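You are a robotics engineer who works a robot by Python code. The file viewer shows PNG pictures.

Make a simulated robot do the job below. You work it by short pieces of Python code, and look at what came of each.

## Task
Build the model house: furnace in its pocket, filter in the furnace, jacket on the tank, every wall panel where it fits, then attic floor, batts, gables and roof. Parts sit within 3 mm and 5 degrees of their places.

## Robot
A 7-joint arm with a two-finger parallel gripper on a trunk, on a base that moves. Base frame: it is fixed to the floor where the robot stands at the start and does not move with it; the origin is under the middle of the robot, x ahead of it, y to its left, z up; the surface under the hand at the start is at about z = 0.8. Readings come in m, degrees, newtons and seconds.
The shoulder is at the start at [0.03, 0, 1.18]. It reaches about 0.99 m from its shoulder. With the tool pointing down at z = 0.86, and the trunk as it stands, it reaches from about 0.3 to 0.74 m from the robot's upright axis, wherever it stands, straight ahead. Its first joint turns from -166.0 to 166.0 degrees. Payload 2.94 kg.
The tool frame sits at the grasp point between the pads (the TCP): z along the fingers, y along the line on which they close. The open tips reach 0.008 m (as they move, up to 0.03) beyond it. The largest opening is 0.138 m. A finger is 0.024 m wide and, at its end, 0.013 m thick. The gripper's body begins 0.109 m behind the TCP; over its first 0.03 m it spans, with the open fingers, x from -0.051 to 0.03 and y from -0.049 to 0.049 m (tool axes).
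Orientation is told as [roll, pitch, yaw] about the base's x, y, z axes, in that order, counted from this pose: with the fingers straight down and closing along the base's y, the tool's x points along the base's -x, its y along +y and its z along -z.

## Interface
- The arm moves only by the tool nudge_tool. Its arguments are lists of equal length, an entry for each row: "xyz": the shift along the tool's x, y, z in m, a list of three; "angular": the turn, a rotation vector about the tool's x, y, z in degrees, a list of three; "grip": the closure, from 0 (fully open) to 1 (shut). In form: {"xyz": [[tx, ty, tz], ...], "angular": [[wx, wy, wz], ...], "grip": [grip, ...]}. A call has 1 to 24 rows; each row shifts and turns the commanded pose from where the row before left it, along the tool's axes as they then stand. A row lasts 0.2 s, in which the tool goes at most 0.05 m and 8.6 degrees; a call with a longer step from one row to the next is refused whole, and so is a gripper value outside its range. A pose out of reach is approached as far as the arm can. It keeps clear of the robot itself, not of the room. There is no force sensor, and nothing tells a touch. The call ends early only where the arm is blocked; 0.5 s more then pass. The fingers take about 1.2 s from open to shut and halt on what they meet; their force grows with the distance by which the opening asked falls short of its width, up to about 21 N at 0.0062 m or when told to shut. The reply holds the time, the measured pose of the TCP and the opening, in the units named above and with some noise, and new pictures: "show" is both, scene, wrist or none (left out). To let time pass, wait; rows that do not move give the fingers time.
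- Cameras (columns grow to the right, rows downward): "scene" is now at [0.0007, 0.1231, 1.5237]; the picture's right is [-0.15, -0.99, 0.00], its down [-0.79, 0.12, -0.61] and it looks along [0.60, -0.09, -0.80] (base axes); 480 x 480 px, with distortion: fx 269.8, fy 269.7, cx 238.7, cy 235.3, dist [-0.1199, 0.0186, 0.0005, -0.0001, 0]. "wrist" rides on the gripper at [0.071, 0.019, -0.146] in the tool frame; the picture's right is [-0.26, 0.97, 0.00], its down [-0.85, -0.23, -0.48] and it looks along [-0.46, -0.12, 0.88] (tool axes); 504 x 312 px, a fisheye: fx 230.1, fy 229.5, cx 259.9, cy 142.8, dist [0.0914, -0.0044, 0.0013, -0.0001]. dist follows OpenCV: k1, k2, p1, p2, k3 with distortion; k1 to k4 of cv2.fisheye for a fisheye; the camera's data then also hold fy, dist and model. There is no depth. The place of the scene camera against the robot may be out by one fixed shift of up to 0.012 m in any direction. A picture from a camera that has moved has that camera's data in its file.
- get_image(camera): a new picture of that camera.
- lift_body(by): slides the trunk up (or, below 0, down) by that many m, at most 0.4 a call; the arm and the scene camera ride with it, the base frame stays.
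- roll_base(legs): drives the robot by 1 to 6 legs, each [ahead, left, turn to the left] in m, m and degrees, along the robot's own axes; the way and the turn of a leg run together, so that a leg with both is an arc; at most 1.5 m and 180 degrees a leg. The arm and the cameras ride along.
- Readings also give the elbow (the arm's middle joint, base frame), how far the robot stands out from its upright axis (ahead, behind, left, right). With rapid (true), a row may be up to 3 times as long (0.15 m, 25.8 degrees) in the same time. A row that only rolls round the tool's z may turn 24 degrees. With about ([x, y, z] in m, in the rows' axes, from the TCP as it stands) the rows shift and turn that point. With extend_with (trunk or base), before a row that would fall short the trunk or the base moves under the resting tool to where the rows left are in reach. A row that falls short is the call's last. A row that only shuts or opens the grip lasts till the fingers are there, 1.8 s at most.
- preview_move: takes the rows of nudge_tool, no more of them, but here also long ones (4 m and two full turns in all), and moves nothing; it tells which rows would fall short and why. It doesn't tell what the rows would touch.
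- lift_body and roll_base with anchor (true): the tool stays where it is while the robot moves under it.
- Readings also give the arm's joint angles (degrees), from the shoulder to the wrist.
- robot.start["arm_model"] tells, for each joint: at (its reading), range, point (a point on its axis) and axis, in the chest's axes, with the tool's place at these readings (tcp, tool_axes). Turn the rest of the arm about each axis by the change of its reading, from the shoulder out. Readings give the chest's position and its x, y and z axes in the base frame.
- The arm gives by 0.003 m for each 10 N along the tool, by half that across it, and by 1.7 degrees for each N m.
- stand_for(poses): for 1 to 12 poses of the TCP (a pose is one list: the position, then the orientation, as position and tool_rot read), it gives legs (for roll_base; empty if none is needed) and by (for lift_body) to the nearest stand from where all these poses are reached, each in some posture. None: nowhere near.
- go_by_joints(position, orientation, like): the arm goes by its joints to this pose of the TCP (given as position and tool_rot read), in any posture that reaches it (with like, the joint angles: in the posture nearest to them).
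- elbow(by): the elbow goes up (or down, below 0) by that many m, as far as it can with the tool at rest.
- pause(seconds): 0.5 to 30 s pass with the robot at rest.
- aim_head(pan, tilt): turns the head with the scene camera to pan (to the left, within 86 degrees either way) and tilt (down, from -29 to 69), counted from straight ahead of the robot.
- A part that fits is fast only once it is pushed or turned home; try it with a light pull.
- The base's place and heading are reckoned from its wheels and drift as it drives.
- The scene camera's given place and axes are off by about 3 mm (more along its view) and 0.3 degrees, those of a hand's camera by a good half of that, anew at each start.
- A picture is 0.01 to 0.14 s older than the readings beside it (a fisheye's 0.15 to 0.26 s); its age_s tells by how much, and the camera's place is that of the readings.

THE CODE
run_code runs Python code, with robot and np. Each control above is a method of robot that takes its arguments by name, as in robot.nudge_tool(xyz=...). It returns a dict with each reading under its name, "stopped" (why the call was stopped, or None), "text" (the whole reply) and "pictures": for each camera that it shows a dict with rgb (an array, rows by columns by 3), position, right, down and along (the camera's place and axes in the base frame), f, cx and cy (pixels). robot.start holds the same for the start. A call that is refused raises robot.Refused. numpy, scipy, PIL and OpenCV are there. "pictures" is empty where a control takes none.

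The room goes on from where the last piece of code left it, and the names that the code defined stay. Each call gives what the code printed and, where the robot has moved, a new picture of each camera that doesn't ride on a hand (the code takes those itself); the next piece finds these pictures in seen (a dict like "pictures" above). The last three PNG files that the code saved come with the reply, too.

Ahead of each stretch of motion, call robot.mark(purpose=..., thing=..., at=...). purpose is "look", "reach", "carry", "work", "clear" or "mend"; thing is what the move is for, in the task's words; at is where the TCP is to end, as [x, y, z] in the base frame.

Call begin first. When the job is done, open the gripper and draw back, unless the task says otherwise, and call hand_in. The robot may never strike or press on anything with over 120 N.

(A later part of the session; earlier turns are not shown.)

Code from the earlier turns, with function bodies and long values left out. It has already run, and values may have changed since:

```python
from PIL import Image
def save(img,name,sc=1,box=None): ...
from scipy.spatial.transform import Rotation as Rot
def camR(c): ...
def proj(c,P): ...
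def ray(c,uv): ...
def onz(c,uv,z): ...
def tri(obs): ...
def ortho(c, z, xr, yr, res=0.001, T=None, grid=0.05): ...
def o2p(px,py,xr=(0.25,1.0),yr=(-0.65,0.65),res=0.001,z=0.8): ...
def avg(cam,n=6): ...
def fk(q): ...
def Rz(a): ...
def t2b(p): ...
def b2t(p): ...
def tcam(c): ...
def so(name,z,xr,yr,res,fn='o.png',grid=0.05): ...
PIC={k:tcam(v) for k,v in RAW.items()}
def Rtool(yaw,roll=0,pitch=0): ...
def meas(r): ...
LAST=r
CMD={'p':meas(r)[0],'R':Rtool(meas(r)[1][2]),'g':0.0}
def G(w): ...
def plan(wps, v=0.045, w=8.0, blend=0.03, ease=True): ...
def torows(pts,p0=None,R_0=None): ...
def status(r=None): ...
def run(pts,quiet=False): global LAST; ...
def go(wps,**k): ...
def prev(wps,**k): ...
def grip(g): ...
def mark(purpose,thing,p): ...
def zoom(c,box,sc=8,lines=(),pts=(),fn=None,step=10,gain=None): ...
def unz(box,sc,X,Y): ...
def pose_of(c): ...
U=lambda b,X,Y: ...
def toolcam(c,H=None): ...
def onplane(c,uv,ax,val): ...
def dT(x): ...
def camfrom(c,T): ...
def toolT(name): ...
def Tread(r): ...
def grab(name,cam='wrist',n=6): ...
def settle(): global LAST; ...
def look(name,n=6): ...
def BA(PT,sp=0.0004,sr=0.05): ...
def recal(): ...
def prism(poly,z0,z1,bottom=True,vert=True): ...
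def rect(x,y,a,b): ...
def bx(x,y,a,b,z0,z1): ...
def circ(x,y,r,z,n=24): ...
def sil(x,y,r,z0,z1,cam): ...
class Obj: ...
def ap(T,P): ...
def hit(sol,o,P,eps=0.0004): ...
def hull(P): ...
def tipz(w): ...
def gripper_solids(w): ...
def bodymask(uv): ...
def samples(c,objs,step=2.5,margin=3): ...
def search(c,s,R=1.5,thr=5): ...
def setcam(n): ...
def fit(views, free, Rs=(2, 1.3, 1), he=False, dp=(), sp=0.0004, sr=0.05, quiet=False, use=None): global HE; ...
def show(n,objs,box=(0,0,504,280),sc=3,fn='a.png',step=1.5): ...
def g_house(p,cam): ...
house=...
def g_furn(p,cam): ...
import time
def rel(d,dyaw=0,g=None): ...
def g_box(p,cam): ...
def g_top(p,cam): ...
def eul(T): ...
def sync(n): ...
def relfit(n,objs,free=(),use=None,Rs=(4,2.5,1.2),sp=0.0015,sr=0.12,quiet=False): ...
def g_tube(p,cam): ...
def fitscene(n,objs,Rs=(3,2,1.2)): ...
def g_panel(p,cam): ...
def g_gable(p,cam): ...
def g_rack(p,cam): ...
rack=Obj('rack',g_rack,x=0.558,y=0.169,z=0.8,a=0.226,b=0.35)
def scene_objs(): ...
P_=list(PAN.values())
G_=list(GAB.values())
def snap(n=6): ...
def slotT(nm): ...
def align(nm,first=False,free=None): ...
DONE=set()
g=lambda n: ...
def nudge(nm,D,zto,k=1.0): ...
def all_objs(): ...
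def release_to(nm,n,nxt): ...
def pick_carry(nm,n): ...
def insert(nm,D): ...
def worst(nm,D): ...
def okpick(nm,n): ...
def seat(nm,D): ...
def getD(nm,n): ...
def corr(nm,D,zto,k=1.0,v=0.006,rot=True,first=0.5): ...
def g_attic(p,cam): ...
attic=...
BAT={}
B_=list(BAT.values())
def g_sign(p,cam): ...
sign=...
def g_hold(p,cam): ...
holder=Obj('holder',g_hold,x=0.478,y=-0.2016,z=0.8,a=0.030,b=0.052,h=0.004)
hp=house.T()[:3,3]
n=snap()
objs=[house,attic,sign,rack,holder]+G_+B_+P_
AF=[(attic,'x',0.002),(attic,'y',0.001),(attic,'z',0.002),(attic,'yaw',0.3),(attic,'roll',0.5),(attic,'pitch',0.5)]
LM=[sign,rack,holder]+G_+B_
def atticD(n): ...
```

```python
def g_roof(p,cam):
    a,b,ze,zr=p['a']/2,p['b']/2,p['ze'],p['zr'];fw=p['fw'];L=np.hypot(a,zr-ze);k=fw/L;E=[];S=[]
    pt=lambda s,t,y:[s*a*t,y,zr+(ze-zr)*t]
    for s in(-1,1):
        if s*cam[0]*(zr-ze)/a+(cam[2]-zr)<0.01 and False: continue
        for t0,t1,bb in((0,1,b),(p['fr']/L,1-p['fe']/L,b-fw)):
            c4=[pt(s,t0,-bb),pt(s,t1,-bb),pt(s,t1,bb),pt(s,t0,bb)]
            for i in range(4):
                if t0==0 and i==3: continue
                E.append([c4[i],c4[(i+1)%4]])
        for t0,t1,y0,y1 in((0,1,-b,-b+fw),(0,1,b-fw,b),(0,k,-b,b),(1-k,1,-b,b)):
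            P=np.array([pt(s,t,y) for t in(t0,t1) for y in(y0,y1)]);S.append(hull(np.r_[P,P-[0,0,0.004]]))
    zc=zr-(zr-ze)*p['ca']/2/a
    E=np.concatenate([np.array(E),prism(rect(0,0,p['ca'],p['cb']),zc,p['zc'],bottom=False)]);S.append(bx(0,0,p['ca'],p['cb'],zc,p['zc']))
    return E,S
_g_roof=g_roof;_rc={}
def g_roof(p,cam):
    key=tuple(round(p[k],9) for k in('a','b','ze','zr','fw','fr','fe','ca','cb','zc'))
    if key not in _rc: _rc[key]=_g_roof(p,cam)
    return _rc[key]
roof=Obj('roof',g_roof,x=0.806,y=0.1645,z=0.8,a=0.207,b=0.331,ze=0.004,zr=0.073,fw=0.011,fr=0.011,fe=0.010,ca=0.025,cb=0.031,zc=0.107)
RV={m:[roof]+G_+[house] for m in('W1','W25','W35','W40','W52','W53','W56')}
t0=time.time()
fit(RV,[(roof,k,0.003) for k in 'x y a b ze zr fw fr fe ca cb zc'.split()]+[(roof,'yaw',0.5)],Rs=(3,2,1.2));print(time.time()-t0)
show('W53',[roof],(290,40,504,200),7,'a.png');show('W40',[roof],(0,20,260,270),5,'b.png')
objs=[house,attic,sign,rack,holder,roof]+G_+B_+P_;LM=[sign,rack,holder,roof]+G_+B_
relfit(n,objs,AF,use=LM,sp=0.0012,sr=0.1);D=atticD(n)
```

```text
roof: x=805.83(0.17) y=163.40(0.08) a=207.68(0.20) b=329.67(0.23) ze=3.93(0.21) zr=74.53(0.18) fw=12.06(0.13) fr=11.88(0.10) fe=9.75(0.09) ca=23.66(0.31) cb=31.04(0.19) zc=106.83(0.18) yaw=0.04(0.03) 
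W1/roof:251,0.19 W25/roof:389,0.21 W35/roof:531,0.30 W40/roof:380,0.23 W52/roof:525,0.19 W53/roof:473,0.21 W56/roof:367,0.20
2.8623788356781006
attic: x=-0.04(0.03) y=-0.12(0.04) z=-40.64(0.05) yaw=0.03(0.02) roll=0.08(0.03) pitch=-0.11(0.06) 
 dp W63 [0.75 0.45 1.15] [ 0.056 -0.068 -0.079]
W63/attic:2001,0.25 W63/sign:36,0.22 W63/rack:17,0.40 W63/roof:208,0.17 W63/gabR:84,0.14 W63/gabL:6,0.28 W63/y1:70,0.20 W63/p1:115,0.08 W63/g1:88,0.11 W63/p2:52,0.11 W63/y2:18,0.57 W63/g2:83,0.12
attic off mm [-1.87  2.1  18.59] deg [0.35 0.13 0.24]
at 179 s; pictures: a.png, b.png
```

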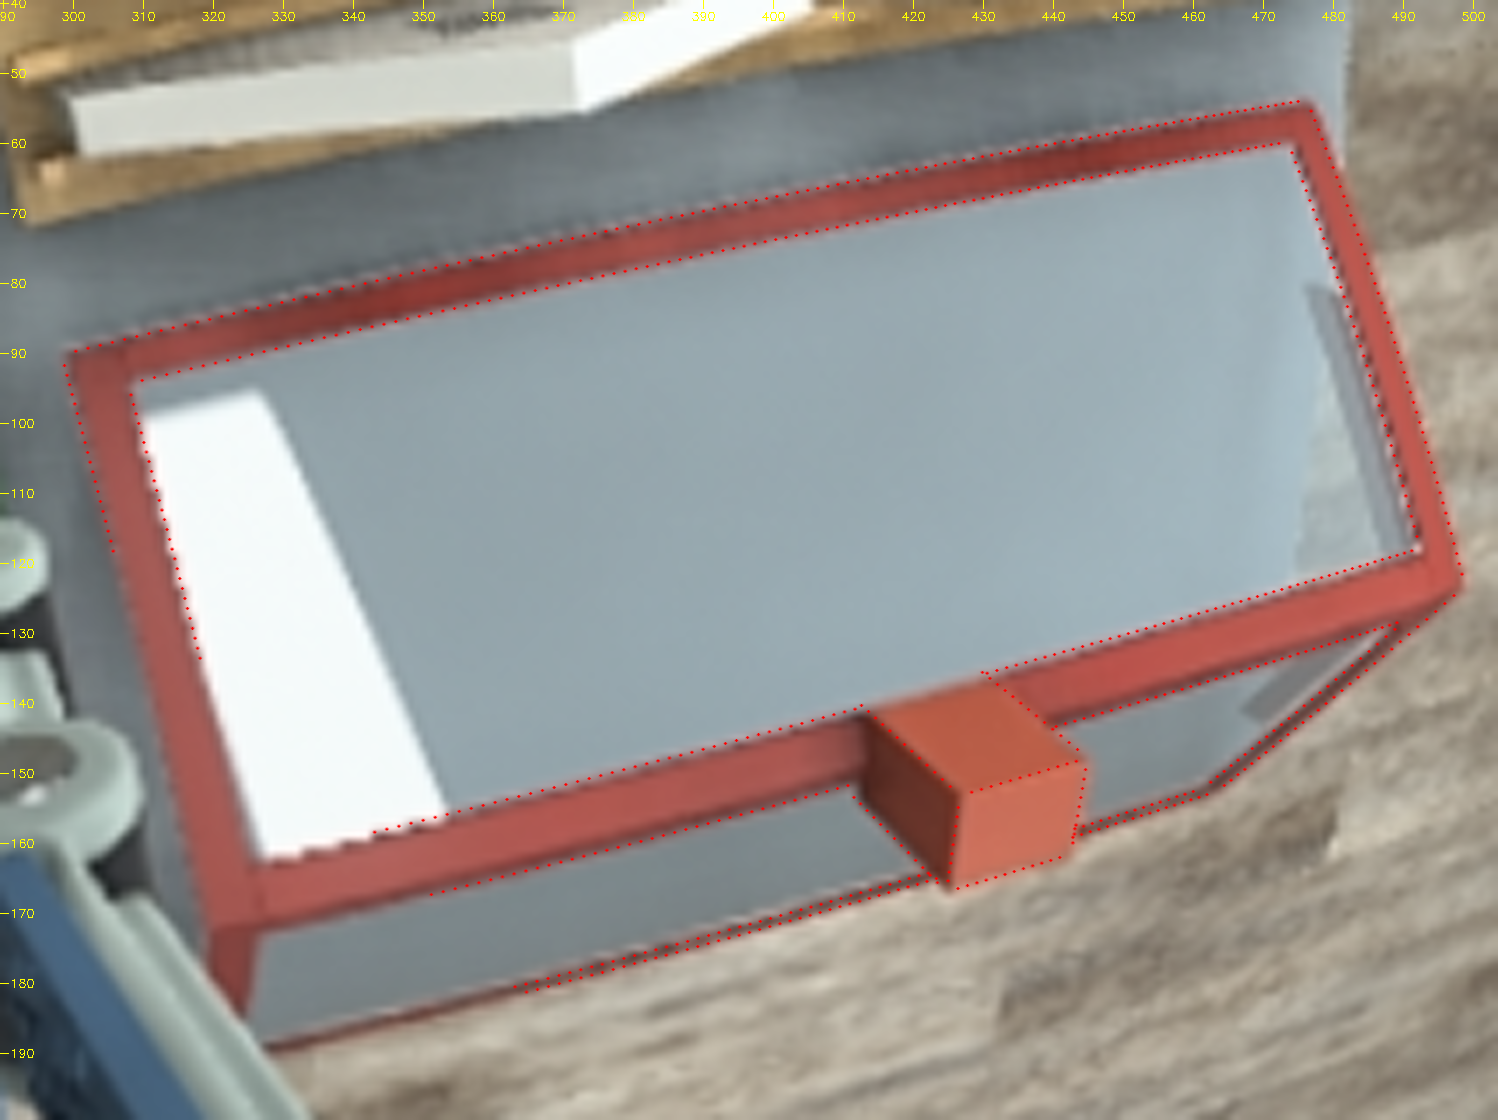

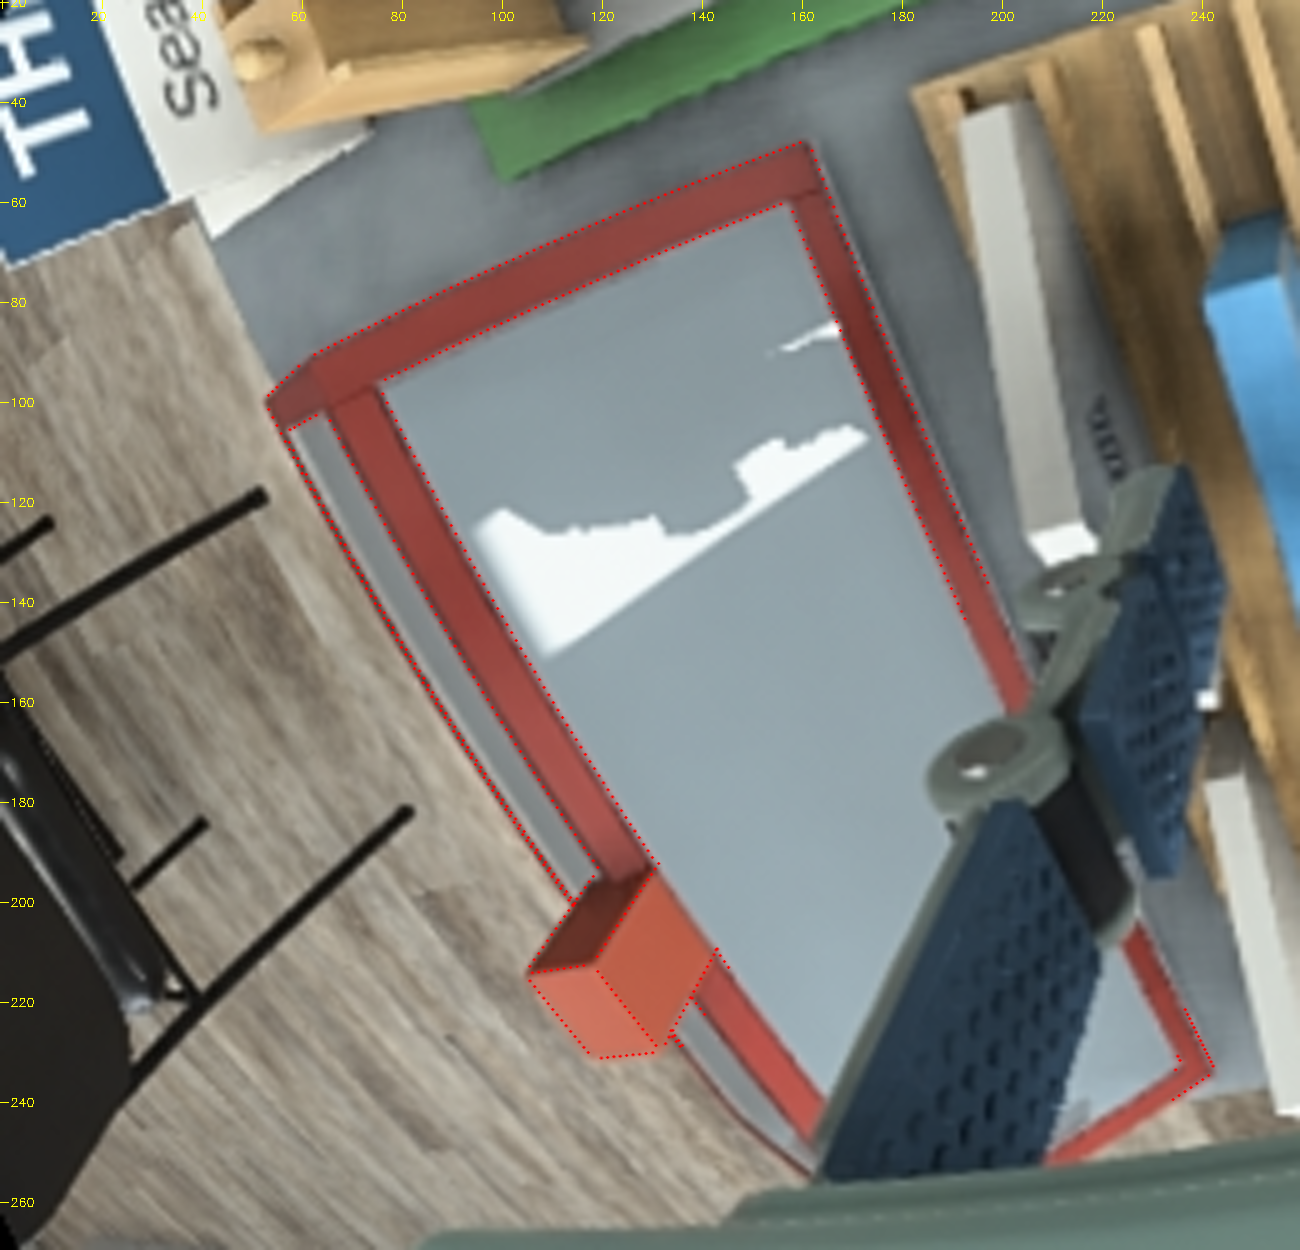

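```python
est=[D[:3,3]-CMD['p']]
Rn=Rot.from_euler('xyz',[-0.25,-0.1,-0.1],degrees=True).as_matrix()@CMD['R']
go([(CMD['p']+[0.00187+0.0000,-0.0021+0.0002,-0.003],Rn,None),(CMD['p']+[0.00187,-0.0019,-0.0072],None,None)],v=0.004,blend=0)
n=snap();relfit(n,objs,AF,use=LM,sp=0.0012,sr=0.1);D=atticD(n);est.append(D[:3,3]-CMD['p']);print(np.array(est)+CMD['p'])
zoom(PIC[n],(55,50,115,110),14,fn='a.png');c=grab('S64','scene');zoom(c,(195,170,335,280),9,fn='b.png')
```

```text
t 180.1 p [ 0.6667 -0.2012  0.9519] err_mm [-2.8  2.5  1.1] rot [-0.3 -0.1 -0.2] cmd [-0.25 -0.1  -0.4 ] w 0.014 q [-21.3, 34.1, -29.7, 109.7, 24.1, 42.3, -23.1] trunk [-0.4, 0.054] stop None
W64 T [ 0.6672 -0.2009  0.9504] [-0.09 -0.09 -0.29] read-pic [ 0.47 -0.19 -1.06  0.21 -0.01 -0.09] w 0.014
attic: x=-0.04(0.03) y=-0.11(0.04) z=-40.64(0.05) yaw=0.01(0.02) roll=0.09(0.03) pitch=-0.09(0.06) 
 dp W64 [-0.4  -1.43 -0.36] [ 0.043 -0.044 -0.021]
W64/attic:1996,0.25 W64/sign:39,0.15 W64/rack:16,0.37 W64/roof:209,0.18 W64/gabR:87,0.16 W64/gabL:2,0.02 W64/y1:74,0.21 W64/p1:117,0.08 W64/g1:81,0.10 W64/p2:48,0.16 W64/y2:16,0.38 W64/g2:84,0.11
attic off mm [ 0.06 -0.73 11.32] deg [-0.05 -0.23 -0.12]
[[ 2.26625805e-06  1.96669883e-04  1.13946573e-02]
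 [ 5.56473023e-05 -7.30450967e-04  1.13170457e-02]]
at 181 s; pictures: scene, a.png, b.png
```

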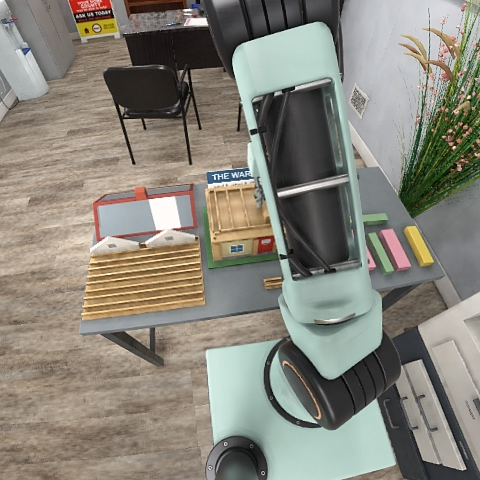

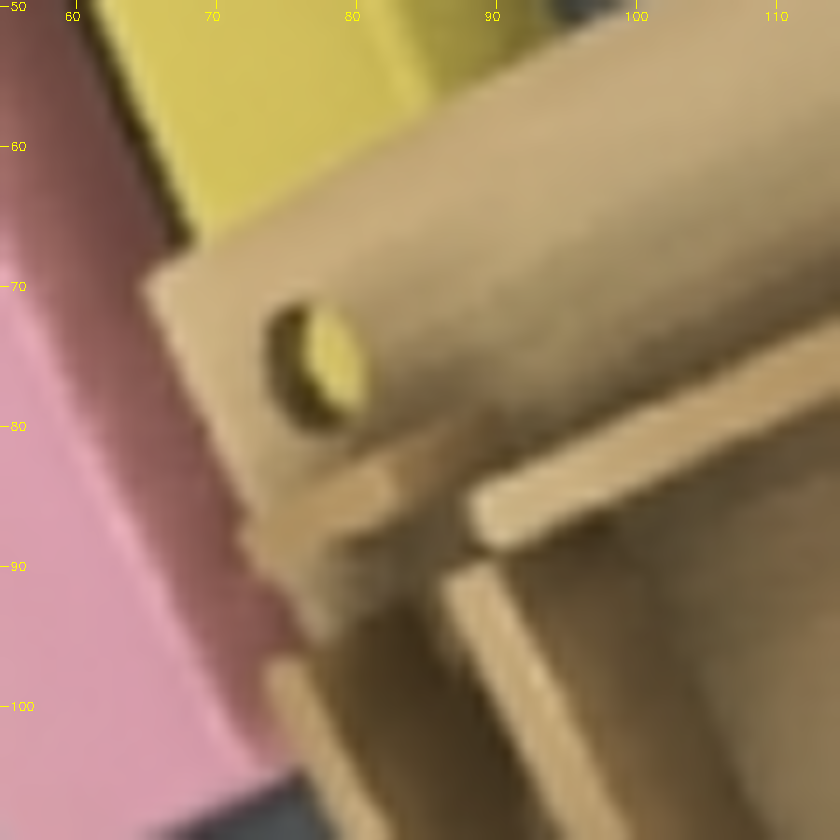

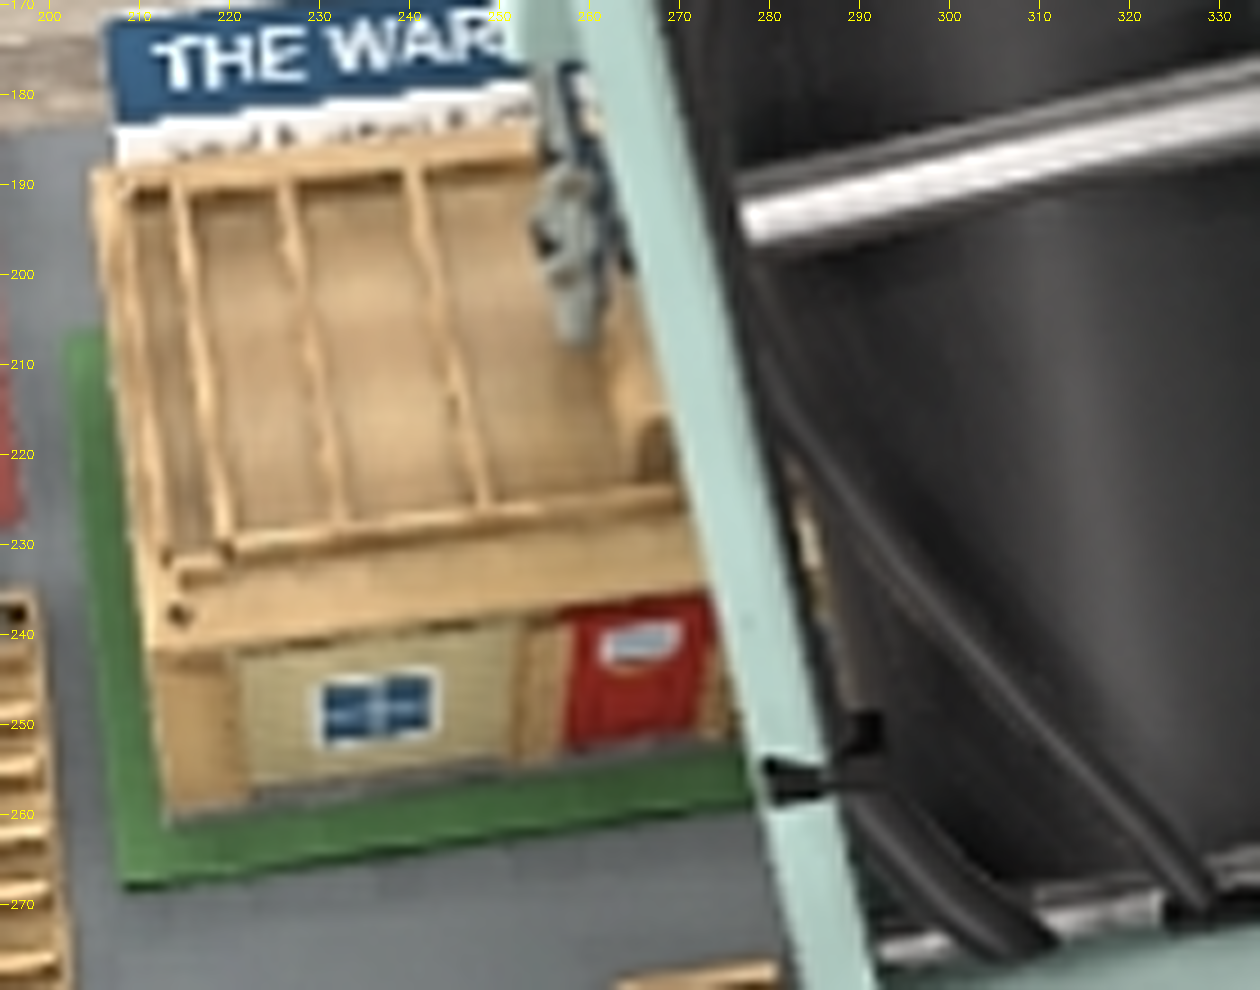

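```python
go([rel((0,0.00027,-0.001)),rel((0,0.00027,-0.0114))],v=0.003,blend=0,ease=False)
n=snap();relfit(n,objs,AF,use=LM,sp=0.0012,sr=0.1);D=atticD(n)
a=zoom(PIC[n],(55,50,115,110),12);b=zoom(PIC[n],(125,180,185,240),12);Image.fromarray(np.hstack([a,b])).save('a.png');c=grab('S65','scene');zoom(c,(195,170,335,280),9,fn='b.png')
```

```text
t 181.7 p [ 0.667  -0.1997  0.94  ] err_mm [-2.4  3.7  0.6] rot [-0.2  0.  -0. ] cmd [-0.25 -0.1  -0.4 ] w 0.014 q [-20.5, 35.4, -28.7, 109.8, 24.9, 40.9, -23.7] trunk [-0.4, 0.054] stop None
W65 T [ 0.6686 -0.2009  0.9387] [-0.07 -0.03 -0.11] read-pic [ 1.81  1.34 -1.34  0.23 -0.07  0.09] w 0.014
attic: x=-0.04(0.03) y=-0.10(0.04) z=-40.66(0.05) yaw=0.04(0.02) roll=0.15(0.03) pitch=-0.11(0.06) 
 dp W65 [ 0.32 -1.07 -0.1 ] [0.032 0.013 0.048]
W65/attic:1997,0.25 W65/sign:39,0.21 W65/rack:16,0.40 W65/roof:212,0.16 W65/gabR:82,0.15 W65/y1:89,0.19 W65/p1:136,0.19 W65/g1:73,0.15 W65/p2:39,0.16 W65/y2:8,0.57 W65/g2:82,0.14
attic off mm [ 0.66 -0.31 -0.73] deg [ 0.05 -0.13  0.01]
at 182 s; pictures: scene, a.png, b.png
```

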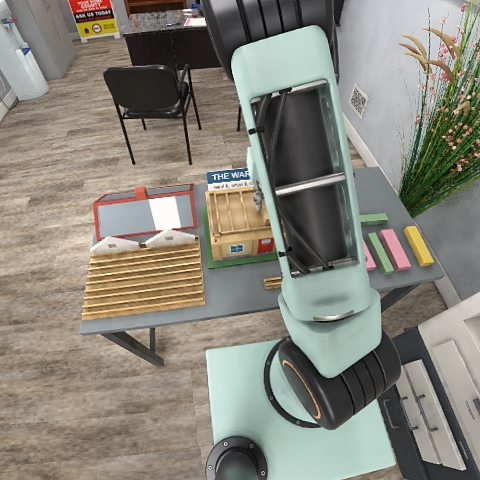

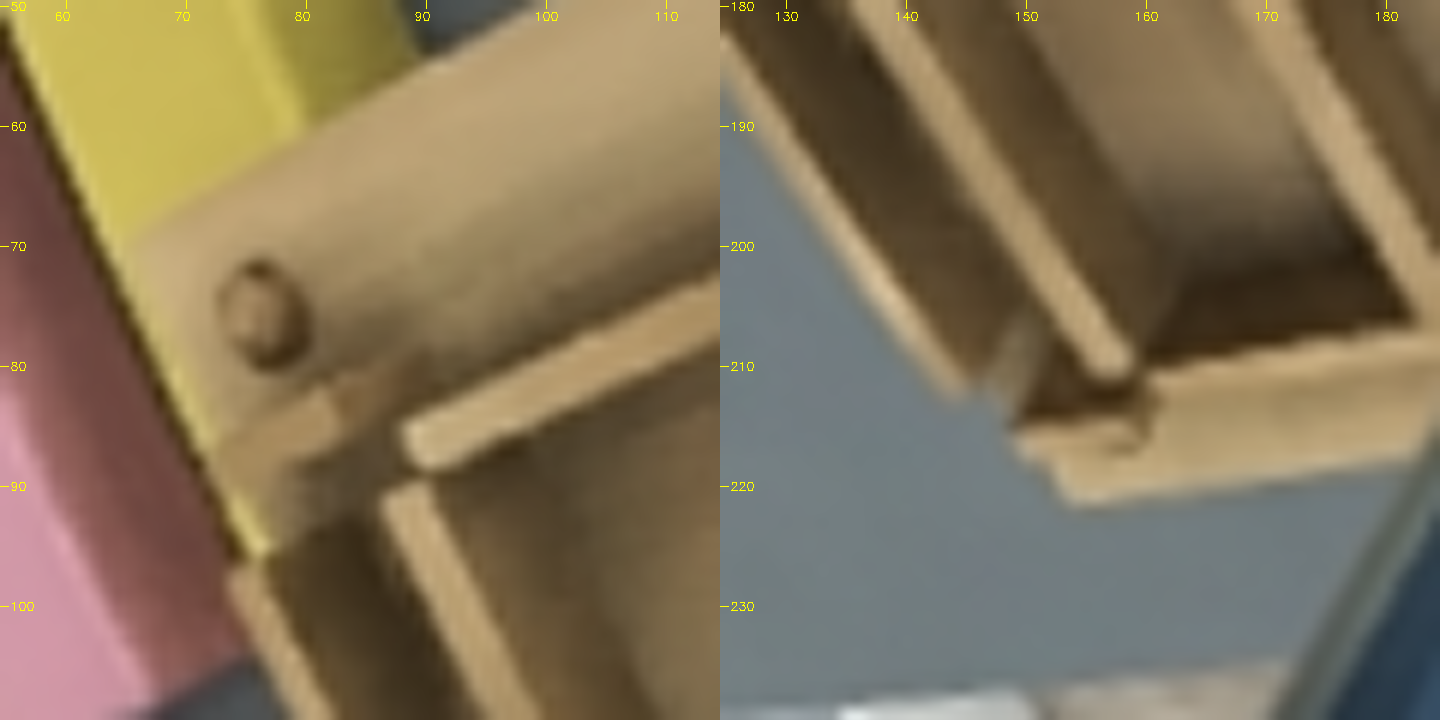

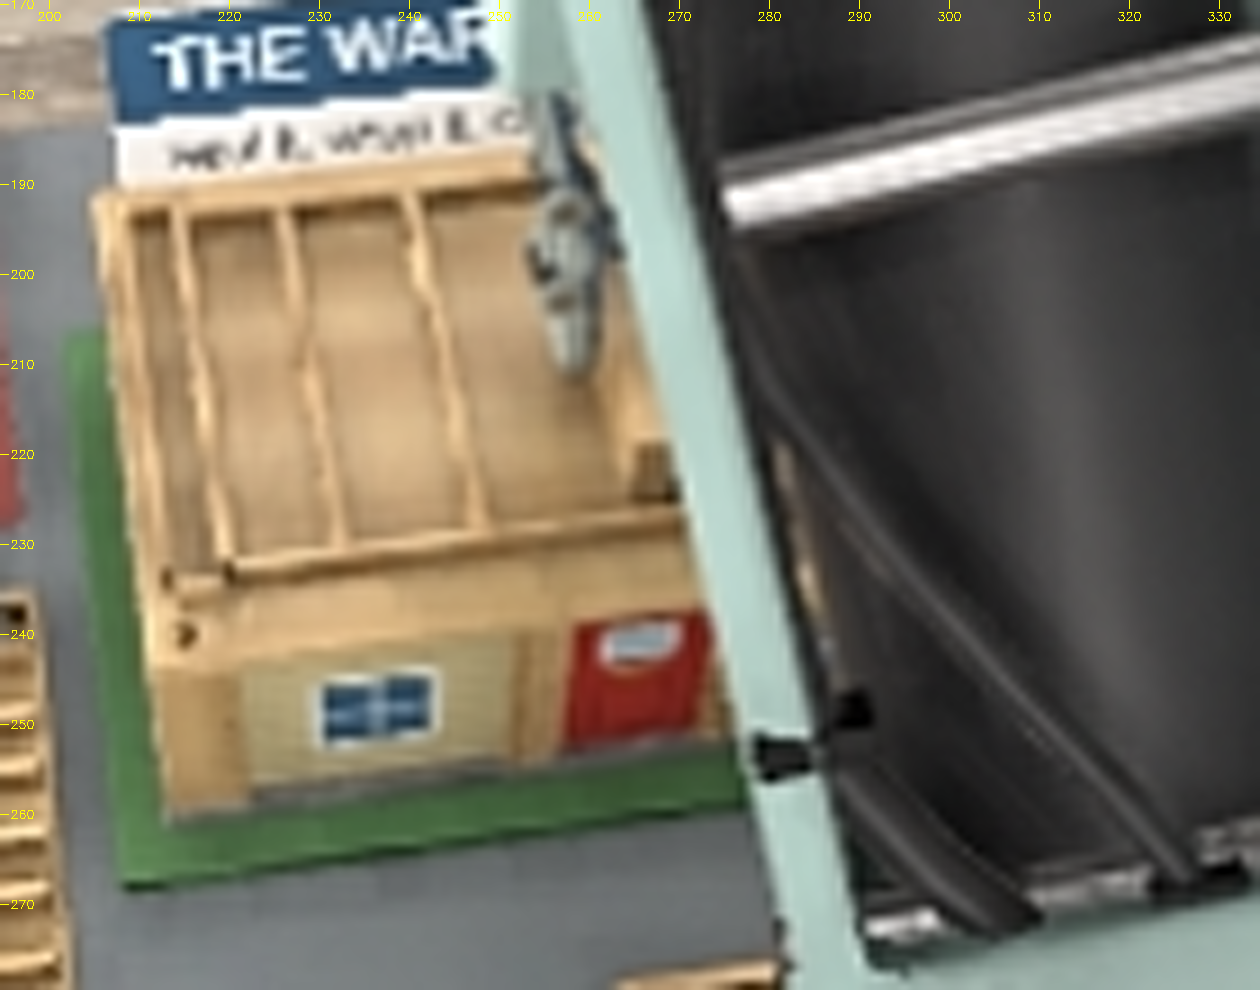

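```python
W=attic.world(PIC[n]['T']);attic.held=False;attic.setT(W);attic.p.update(z=house.p['z']+0.0797,roll=0,pitch=0);sync(n)
BS={'g1':-0.1164,'g2':0.1164,'p1':0.0302,'p2':-0.0302,'y1':0.0772,'y2':-0.0772}
BN={'g':'green batt','p':'pink batt','y':'yellow batt'}
BG={'g1':(0,0.010),'g2':(0,0.010),'p1':(-0.0735,0.010),'p2':(-0.0735,0.010),'y1':(0,0.0075),'y2':(0,0.0075)}
def world_objs(): return [house,attic,sign,rack,holder,roof]+G_+B_+P_
def bgrasp(nm):
    o=BAT[nm];off,dep=BG[nm];p=ap(o.T(),np.array([off,0,0.024-dep+0.0295]));return p
def to_batt(nm):
    o=BAT[nm];p=bgrasp(nm);mark('reach',BN[nm[0]],p)
    up=CMD['p'].copy();up[2]=0.992
    go([(up,None,None),((p[0],p[1],0.975),o.p['yaw'],G(o.p['b']+0.010)),((p[0],p[1],0.876),None,None)],blend=0.035)
    n=snap();objs=world_objs();use=[house,attic,holder]+[b for b in B_ if b.name not in DONE]
    fit({n:objs},[],dp=(n,),use=use,sp=0.002,sr=0.12,Rs=(4,2.5),quiet=True)
    fit({n:objs},[(o,'x',0.0007),(o,'y',0.0007),(o,'yaw',0.4)],dp=(n,),use=use,sp=0.002,sr=0.12,Rs=(1.5,1.2))
    print('hand',np.round(PIC[n]['T'][:3,3],4),np.round(eul(PIC[n]['T']),2),'goal',np.round(bgrasp(nm),4));return n
mark('clear','attic floor',CMD['p']+[0,0,0.05])
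grip(G(0.030))
n=to_batt('g1')
show(n,world_objs(),(0,0,504,280),3,'a.png')
```

```text
t 182.7 p [ 0.6668 -0.2006  0.9389] err_mm [-1.4  1.3  0.1] rot [-0.3 -0.1 -0.2] cmd [-0.25 -0.1  -0.4 ] w 0.0295 q [-20.5, 35.5, -28.7, 109.8, 25.0, 40.7, -23.7] trunk [-0.4, 0.054] stop None
t 185.9 p [ 0.514  -0.5527  0.8768] err_mm [-0.8 -0.1  0.8] rot [ 0.   0.1 -0.1] cmd [ 0.    0.   -0.33] w 0.0377 q [28.8, 46.0, -27.2, 104.0, 32.0, 38.0, -75.6] trunk [-0.4, 0.054] stop None
W66 T [ 0.5153 -0.5541  0.8772] [-0.07  0.17 -0.07] read-pic [ 1.25  1.48  0.31 -0.07 -0.07  0.03] w 0.0377
g1: x=514.70(0.15) y=-552.42(0.11) yaw=-0.05(0.14) 
 dp W66 [ 1.26 -0.36  0.96] [-0.036  0.218  0.041]
W66/house:156,0.60 W66/attic:268,0.19 W66/y1:194,0.19 W66/p1:114,0.17 W66/g1:167,0.25 W66/p2:141,0.19 W66/y2:156,0.30 W66/g2:64,0.30
hand [ 0.5141 -0.5545  0.8763] [-0.03  0.39 -0.11] goal [ 0.5147 -0.5524  0.8435]
at 186 s; pictures: scene, a.png
```

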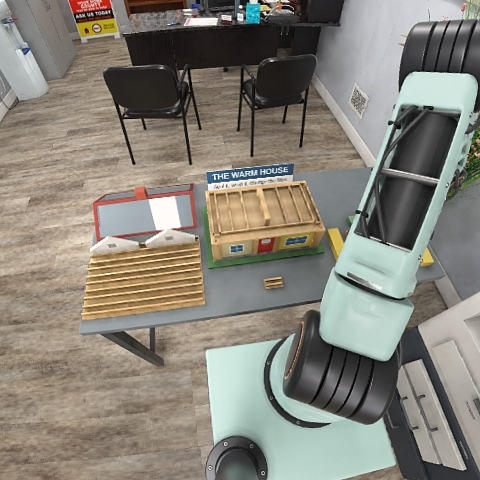

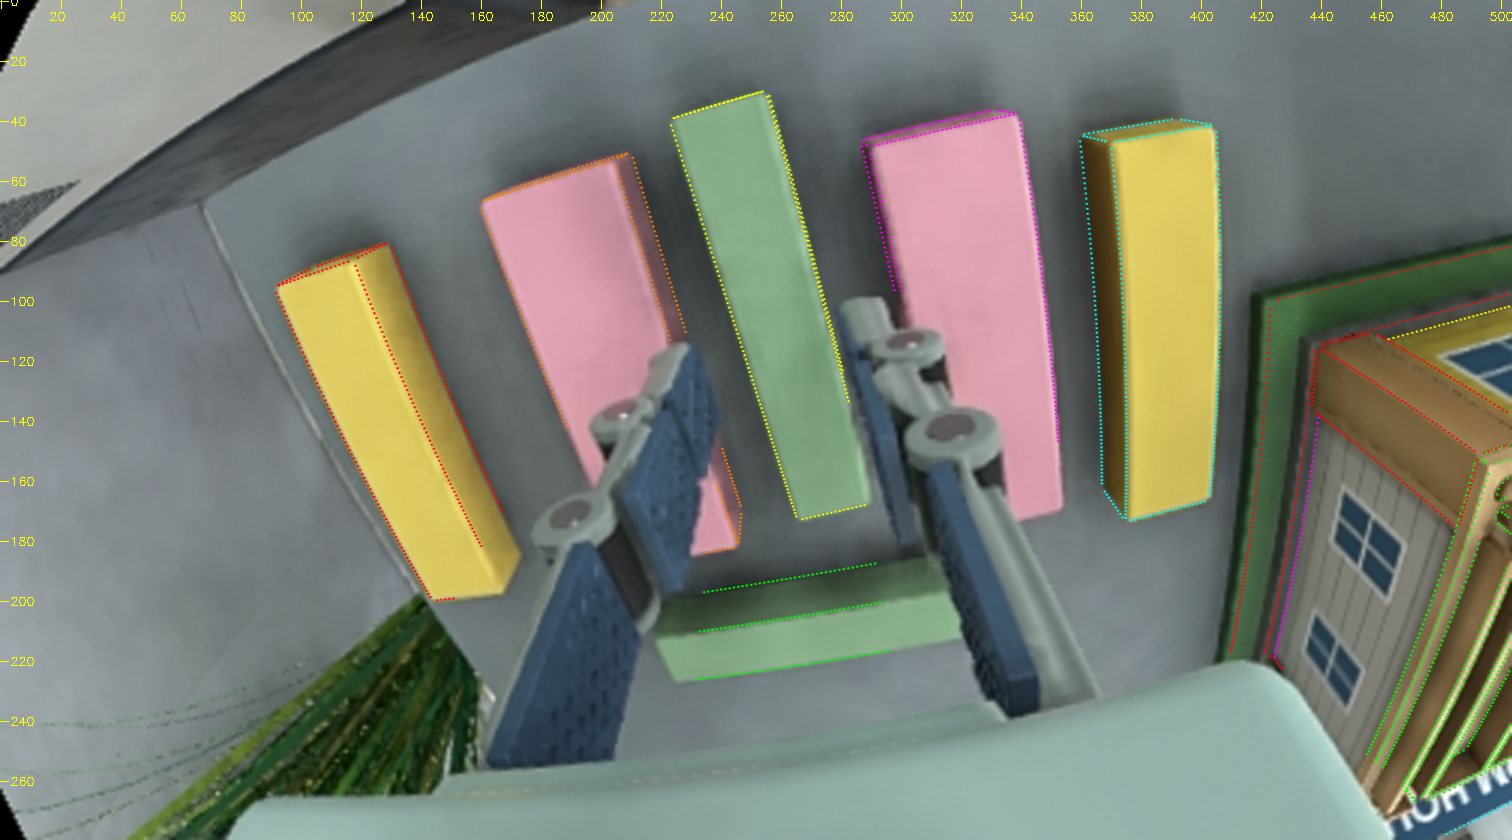

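```python
def bslot(nm):
    T=np.eye(4);T[:3,3]=0,BS[nm],0.0056;return attic.T()@T
def balign(nm,first=False):
    o=BAT[nm];n=snap()
    free=[(o,'x',0.002),(o,'y',0.0005),(o,'z',0.001),(o,'yaw',0.5),(o,'pitch',0.5),(o,'roll',0.5)] if first else [(o,'x',0.0005),(o,'y',0.0003),(o,'z',0.001),(o,'yaw',0.2),(o,'pitch',0.5)]
    objs=[attic,sign,roof]+G_+[b for b in B_ if b.held or b.name in DONE]
    relfit(n,objs,free,use=[attic])
    D=np.linalg.inv(bslot(nm))@o.world(PIC[n]['T']);e=Rot.from_matrix(D[:3,:3]).as_euler('xyz',degrees=True)
    print(nm,'off bay mm (u, v, up)',np.round(D[:3,3]*1e3,2),'deg',np.round(e,2));return n,D,objs
def bpick(nm,n,side=0.0):
    o=BAT[nm];sync(n);p=bgrasp(nm);off,dep=BG[nm]
    dy=o.p['yaw']-eul(PIC[n]['T'])[2];R=Rz(dy)@CMD['R'] if abs(dy)>0.5 else CMD['R']
    go([((p[0],p[1],0.860),R,None),(p,None,None)],v=0.016)
    grip(G(o.p['b']-0.012));print('width',LAST['width'])
    assert abs(LAST['width']-o.p['b'])<0.004
    hz=p[2]-0.8;S=bslot(nm);q=ap(S,np.array([off,side,hz]))
    mark('carry',BN[nm[0]],ap(S,np.array([off,0,hz])))
    go([((p[0],p[1],0.957+hz),None,None),((q[0],q[1],0.957+hz),attic.p['yaw']-0.15,None),((q[0],q[1],q[2]+0.020),None,None)],blend=0.025)
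    o.held=True;o.p.update(x=-off,y=0,z=-hz,yaw=0,roll=0,pitch=0)
    return balign(nm,True)
n,D,objs=bpick('g1',n)
show(n,objs,(100,0,440,250),4,'a.png')
```

```text
t 187.6 p [ 0.5153 -0.5507  0.845 ] err_mm [0.6 1.7 1.5] rot [ 0.   0.1 -0.1] cmd [ 0.    0.   -0.33] w 0.0377 q [30.3, 49.4, -24.7, 103.7, 33.6, 34.5, -76.6] trunk [-0.4, 0.054] stop None
t 188.4 p [ 0.5153 -0.5507  0.845 ] err_mm [0.6 1.7 1.5] rot [ 0.   0.1 -0.1] cmd [ 0.    0.   -0.33] w 0.0282 q [30.4, 49.3, -24.7, 103.7, 33.6, 34.4, -76.7] trunk [-0.4, 0.054] stop None
width 0.0282
t 191.3 p [ 0.6692 -0.3165  0.9686] err_mm [1.2 2.  1. ] rot [ 0.1 -0.2 -0.3] cmd [ 0.    0.   -0.27] w 0.0282 q [-7.4, 35.1, -30.6, 104.4, 23.9, 46.9, -36.0] trunk [-0.4, 0.054] stop None
W67 T [ 0.6702 -0.3161  0.9675] [ 0.09 -0.04 -0.19] read-pic [ 0.71 -0.15 -0.78 -0.01 -0.06 -0.09] w 0.0282
g1: x=0.06(0.14) y=0.12(0.15) z=-42.95(0.47) yaw=-0.39(0.16) pitch=-0.13(0.33) roll=0.14(0.39) 
 dp W67 [ 0.44 -0.67  0.32] [-0.084  0.073 -0.121]
W67/attic:1612,0.25 W67/g1:122,0.17
g1 off bay mm (u, v, up) [ 1.82  1.96 20.11] deg [ 0.32 -0.1  -0.33]
at 192 s; pictures: scene, a.png
```

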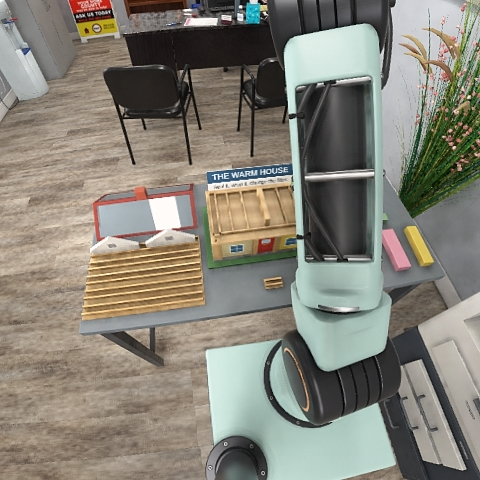

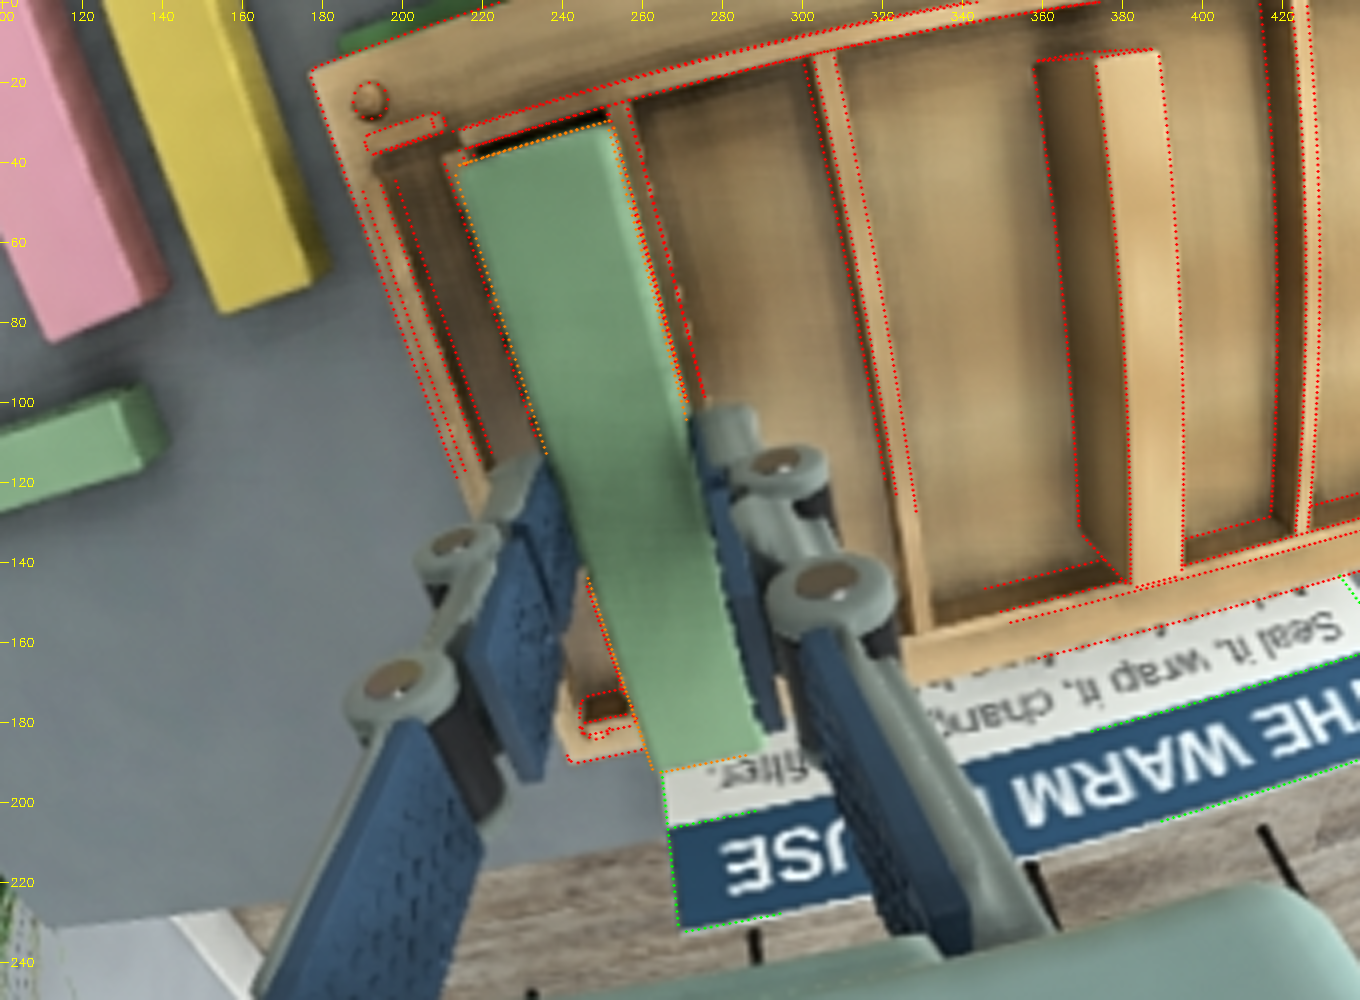

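```python
def bseat(nm,D,zend=0.0,zmid=0.0145):
    S=bslot(nm);Rs_=S[:3,:3];est=[Rs_@D[:3,3]-CMD['p']]
    e=Rot.from_matrix(D[:3,:3]).as_euler('xyz',degrees=True);dy=-e[2]*0.6 if abs(e[2])>0.45 else 0
    d=Rs_@np.array([-D[0,3],-D[1,3],0]);dz=zmid-D[2,3]
    if dy:
        c=np.array([BAT[nm].p['x'],0,0]);sh=Rz(dy)@c-c;d=d-sh;est[0]=est[0]+sh
    go([rel(d+[0,0,dz*0.4],dy),rel(d+[0,0,dz],dy)],v=0.004,blend=0)
    n,D,objs=balign(nm);est.append(Rs_@D[:3,3]-CMD['p'])
    if np.abs(est[1]-est[0])[:2].max()>0.002: print('inconsistent');return False,n,D,objs
    m=0.45*est[0]+0.55*est[1]+CMD['p'];d=np.array([-m[0],-m[1],0]);dz=zend-m[2]
    go([rel(d+[0,0,-0.0005]),rel(d+[0,0,dz])],v=0.0035,blend=0,ease=False)
    n,D,objs=balign(nm);e=Rot.from_matrix(D[:3,:3]).as_euler('xyz',degrees=True)
    return abs(D[2,3]-zend)<0.002 and abs(e[1])<1.0,n,D,objs
ok,n,D,objs=bseat('g1',D);print(ok)
show(n,objs,(100,0,440,250),4,'a.png')
```

```text
t 192.5 p [ 0.6679 -0.317   0.9643] err_mm [1.7 3.4 2.3] rot [ 0.1 -0.1 -0.1] cmd [ 0.    0.   -0.27] w 0.0282 q [-6.9, 35.4, -30.3, 104.9, 24.1, 46.1, -36.6] trunk [-0.4, 0.054] stop None
W68 T [ 0.6672 -0.3181  0.9628] [ 0.19 -0.01 -0.13] read-pic [-0.71  1.2  -1.35  0.09 -0.09 -0.03] w 0.0282
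g1: x=0.23(0.14) y=0.13(0.12) z=-42.78(0.45) yaw=-0.39(0.12) pitch=-0.01(0.32) 
 dp W68 [ 0.41 -0.94  0.54] [ 0.012  0.035 -0.033]
W68/attic:1608,0.25 W68/g1:122,0.19
g1 off bay mm (u, v, up) [-0.97 -0.3  15.39] deg [ 0.32  0.02 -0.37]
t 194.3 p [ 0.6684 -0.3182  0.9483] err_mm [1.8 2.1 1.3] rot [ 0.1  0.  -0.1] cmd [ 0.    0.   -0.27] w 0.0282 q [-6.2, 37.1, -29.3, 104.9, 24.9, 44.6, -37.1] trunk [-0.4, 0.054] stop None
W69 T [ 0.6683 -0.3184  0.948 ] [ 0.01  0.17 -0.21] read-pic [-0.01  0.33 -0.21  0.01  0.03 -0.11] w 0.0282
g1: x=0.25(0.13) y=-0.01(0.11) z=-42.83(0.42) yaw=-0.38(0.11) pitch=-0.12(0.31) 
 dp W69 [ 0.42 -0.46  0.45] [-0.173  0.088 -0.169]
W69/attic:1537,0.28 W69/g1:135,0.14
g1 off bay mm (u, v, up) [ 0.03 -0.28  0.57] deg [ 0.33  0.14 -0.29]
True
at 195 s; pictures: scene, a.png
```

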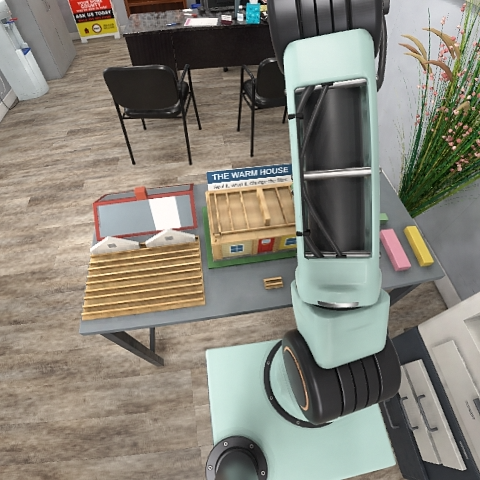

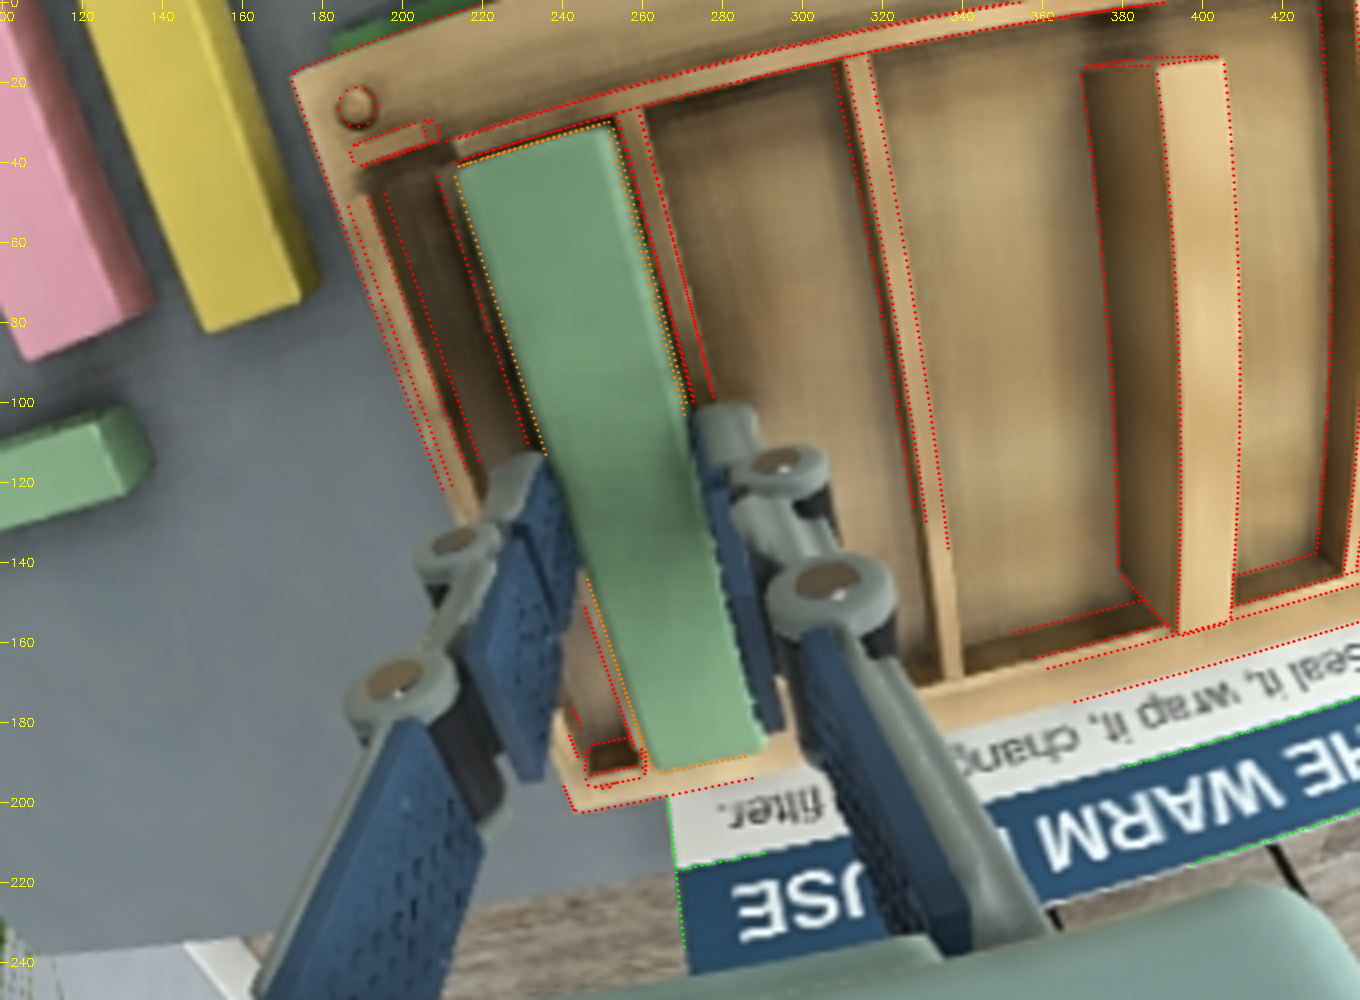

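```python
def brelease(nm,n,extra=0.009):
    o=BAT[nm];W=o.world(PIC[n]['T']);o.held=False;o.setT(W);o.p.update(z=attic.p['z']+0.0056,roll=0,pitch=0);DONE.add(nm);sync(n)
    mark('clear',BN[nm[0]],CMD['p']+[0,0,0.045]);grip(G(o.p['b']+extra))
brelease('g1',n)
n=to_batt('g2')
show(n,world_objs(),(0,0,504,280),3,'a.png')
```

```text
t 195.3 p [ 0.6672 -0.3174  0.949 ] err_mm [-0.7  1.5  1.5] rot [ 0.   0.3 -0.1] cmd [ 0.    0.   -0.27] w 0.0365 q [-6.3, 37.0, -29.3, 105.1, 24.9, 44.5, -37.1] trunk [-0.4, 0.054] stop None
t 199.1 p [ 0.6447 -0.5692  0.8771] err_mm [ 0.3 -0.   1.1] rot [-0.  -0.1 87.4] cmd [ 0.    0.   87.24] w 0.0376 q [34.8, 54.6, -9.8, 78.8, 11.0, 47.6, -136.4] trunk [-0.4, 0.054] stop None
W70 T [ 0.6459 -0.5681  0.8758] [ 2.000e-02 -1.000e-02  8.733e+01] read-pic [ 1.21  1.08 -1.4   0.02 -0.09 -0.07] w 0.0376
g2: x=644.32(0.17) y=-569.28(0.21) yaw=87.18(0.12) 
 dp W70 [2.84 1.33 0.69] [-0.04  -0.048 -0.005]
W70/y1:62,0.18 W70/p1:102,0.14 W70/p2:191,0.16 W70/g2:204,0.28
hand [ 0.6444 -0.5709  0.8751] [ 6.000e-02 -6.000e-02  8.734e+01] goal [ 0.6443 -0.5693  0.8435]
at 200 s; pictures: scene, a.png
```

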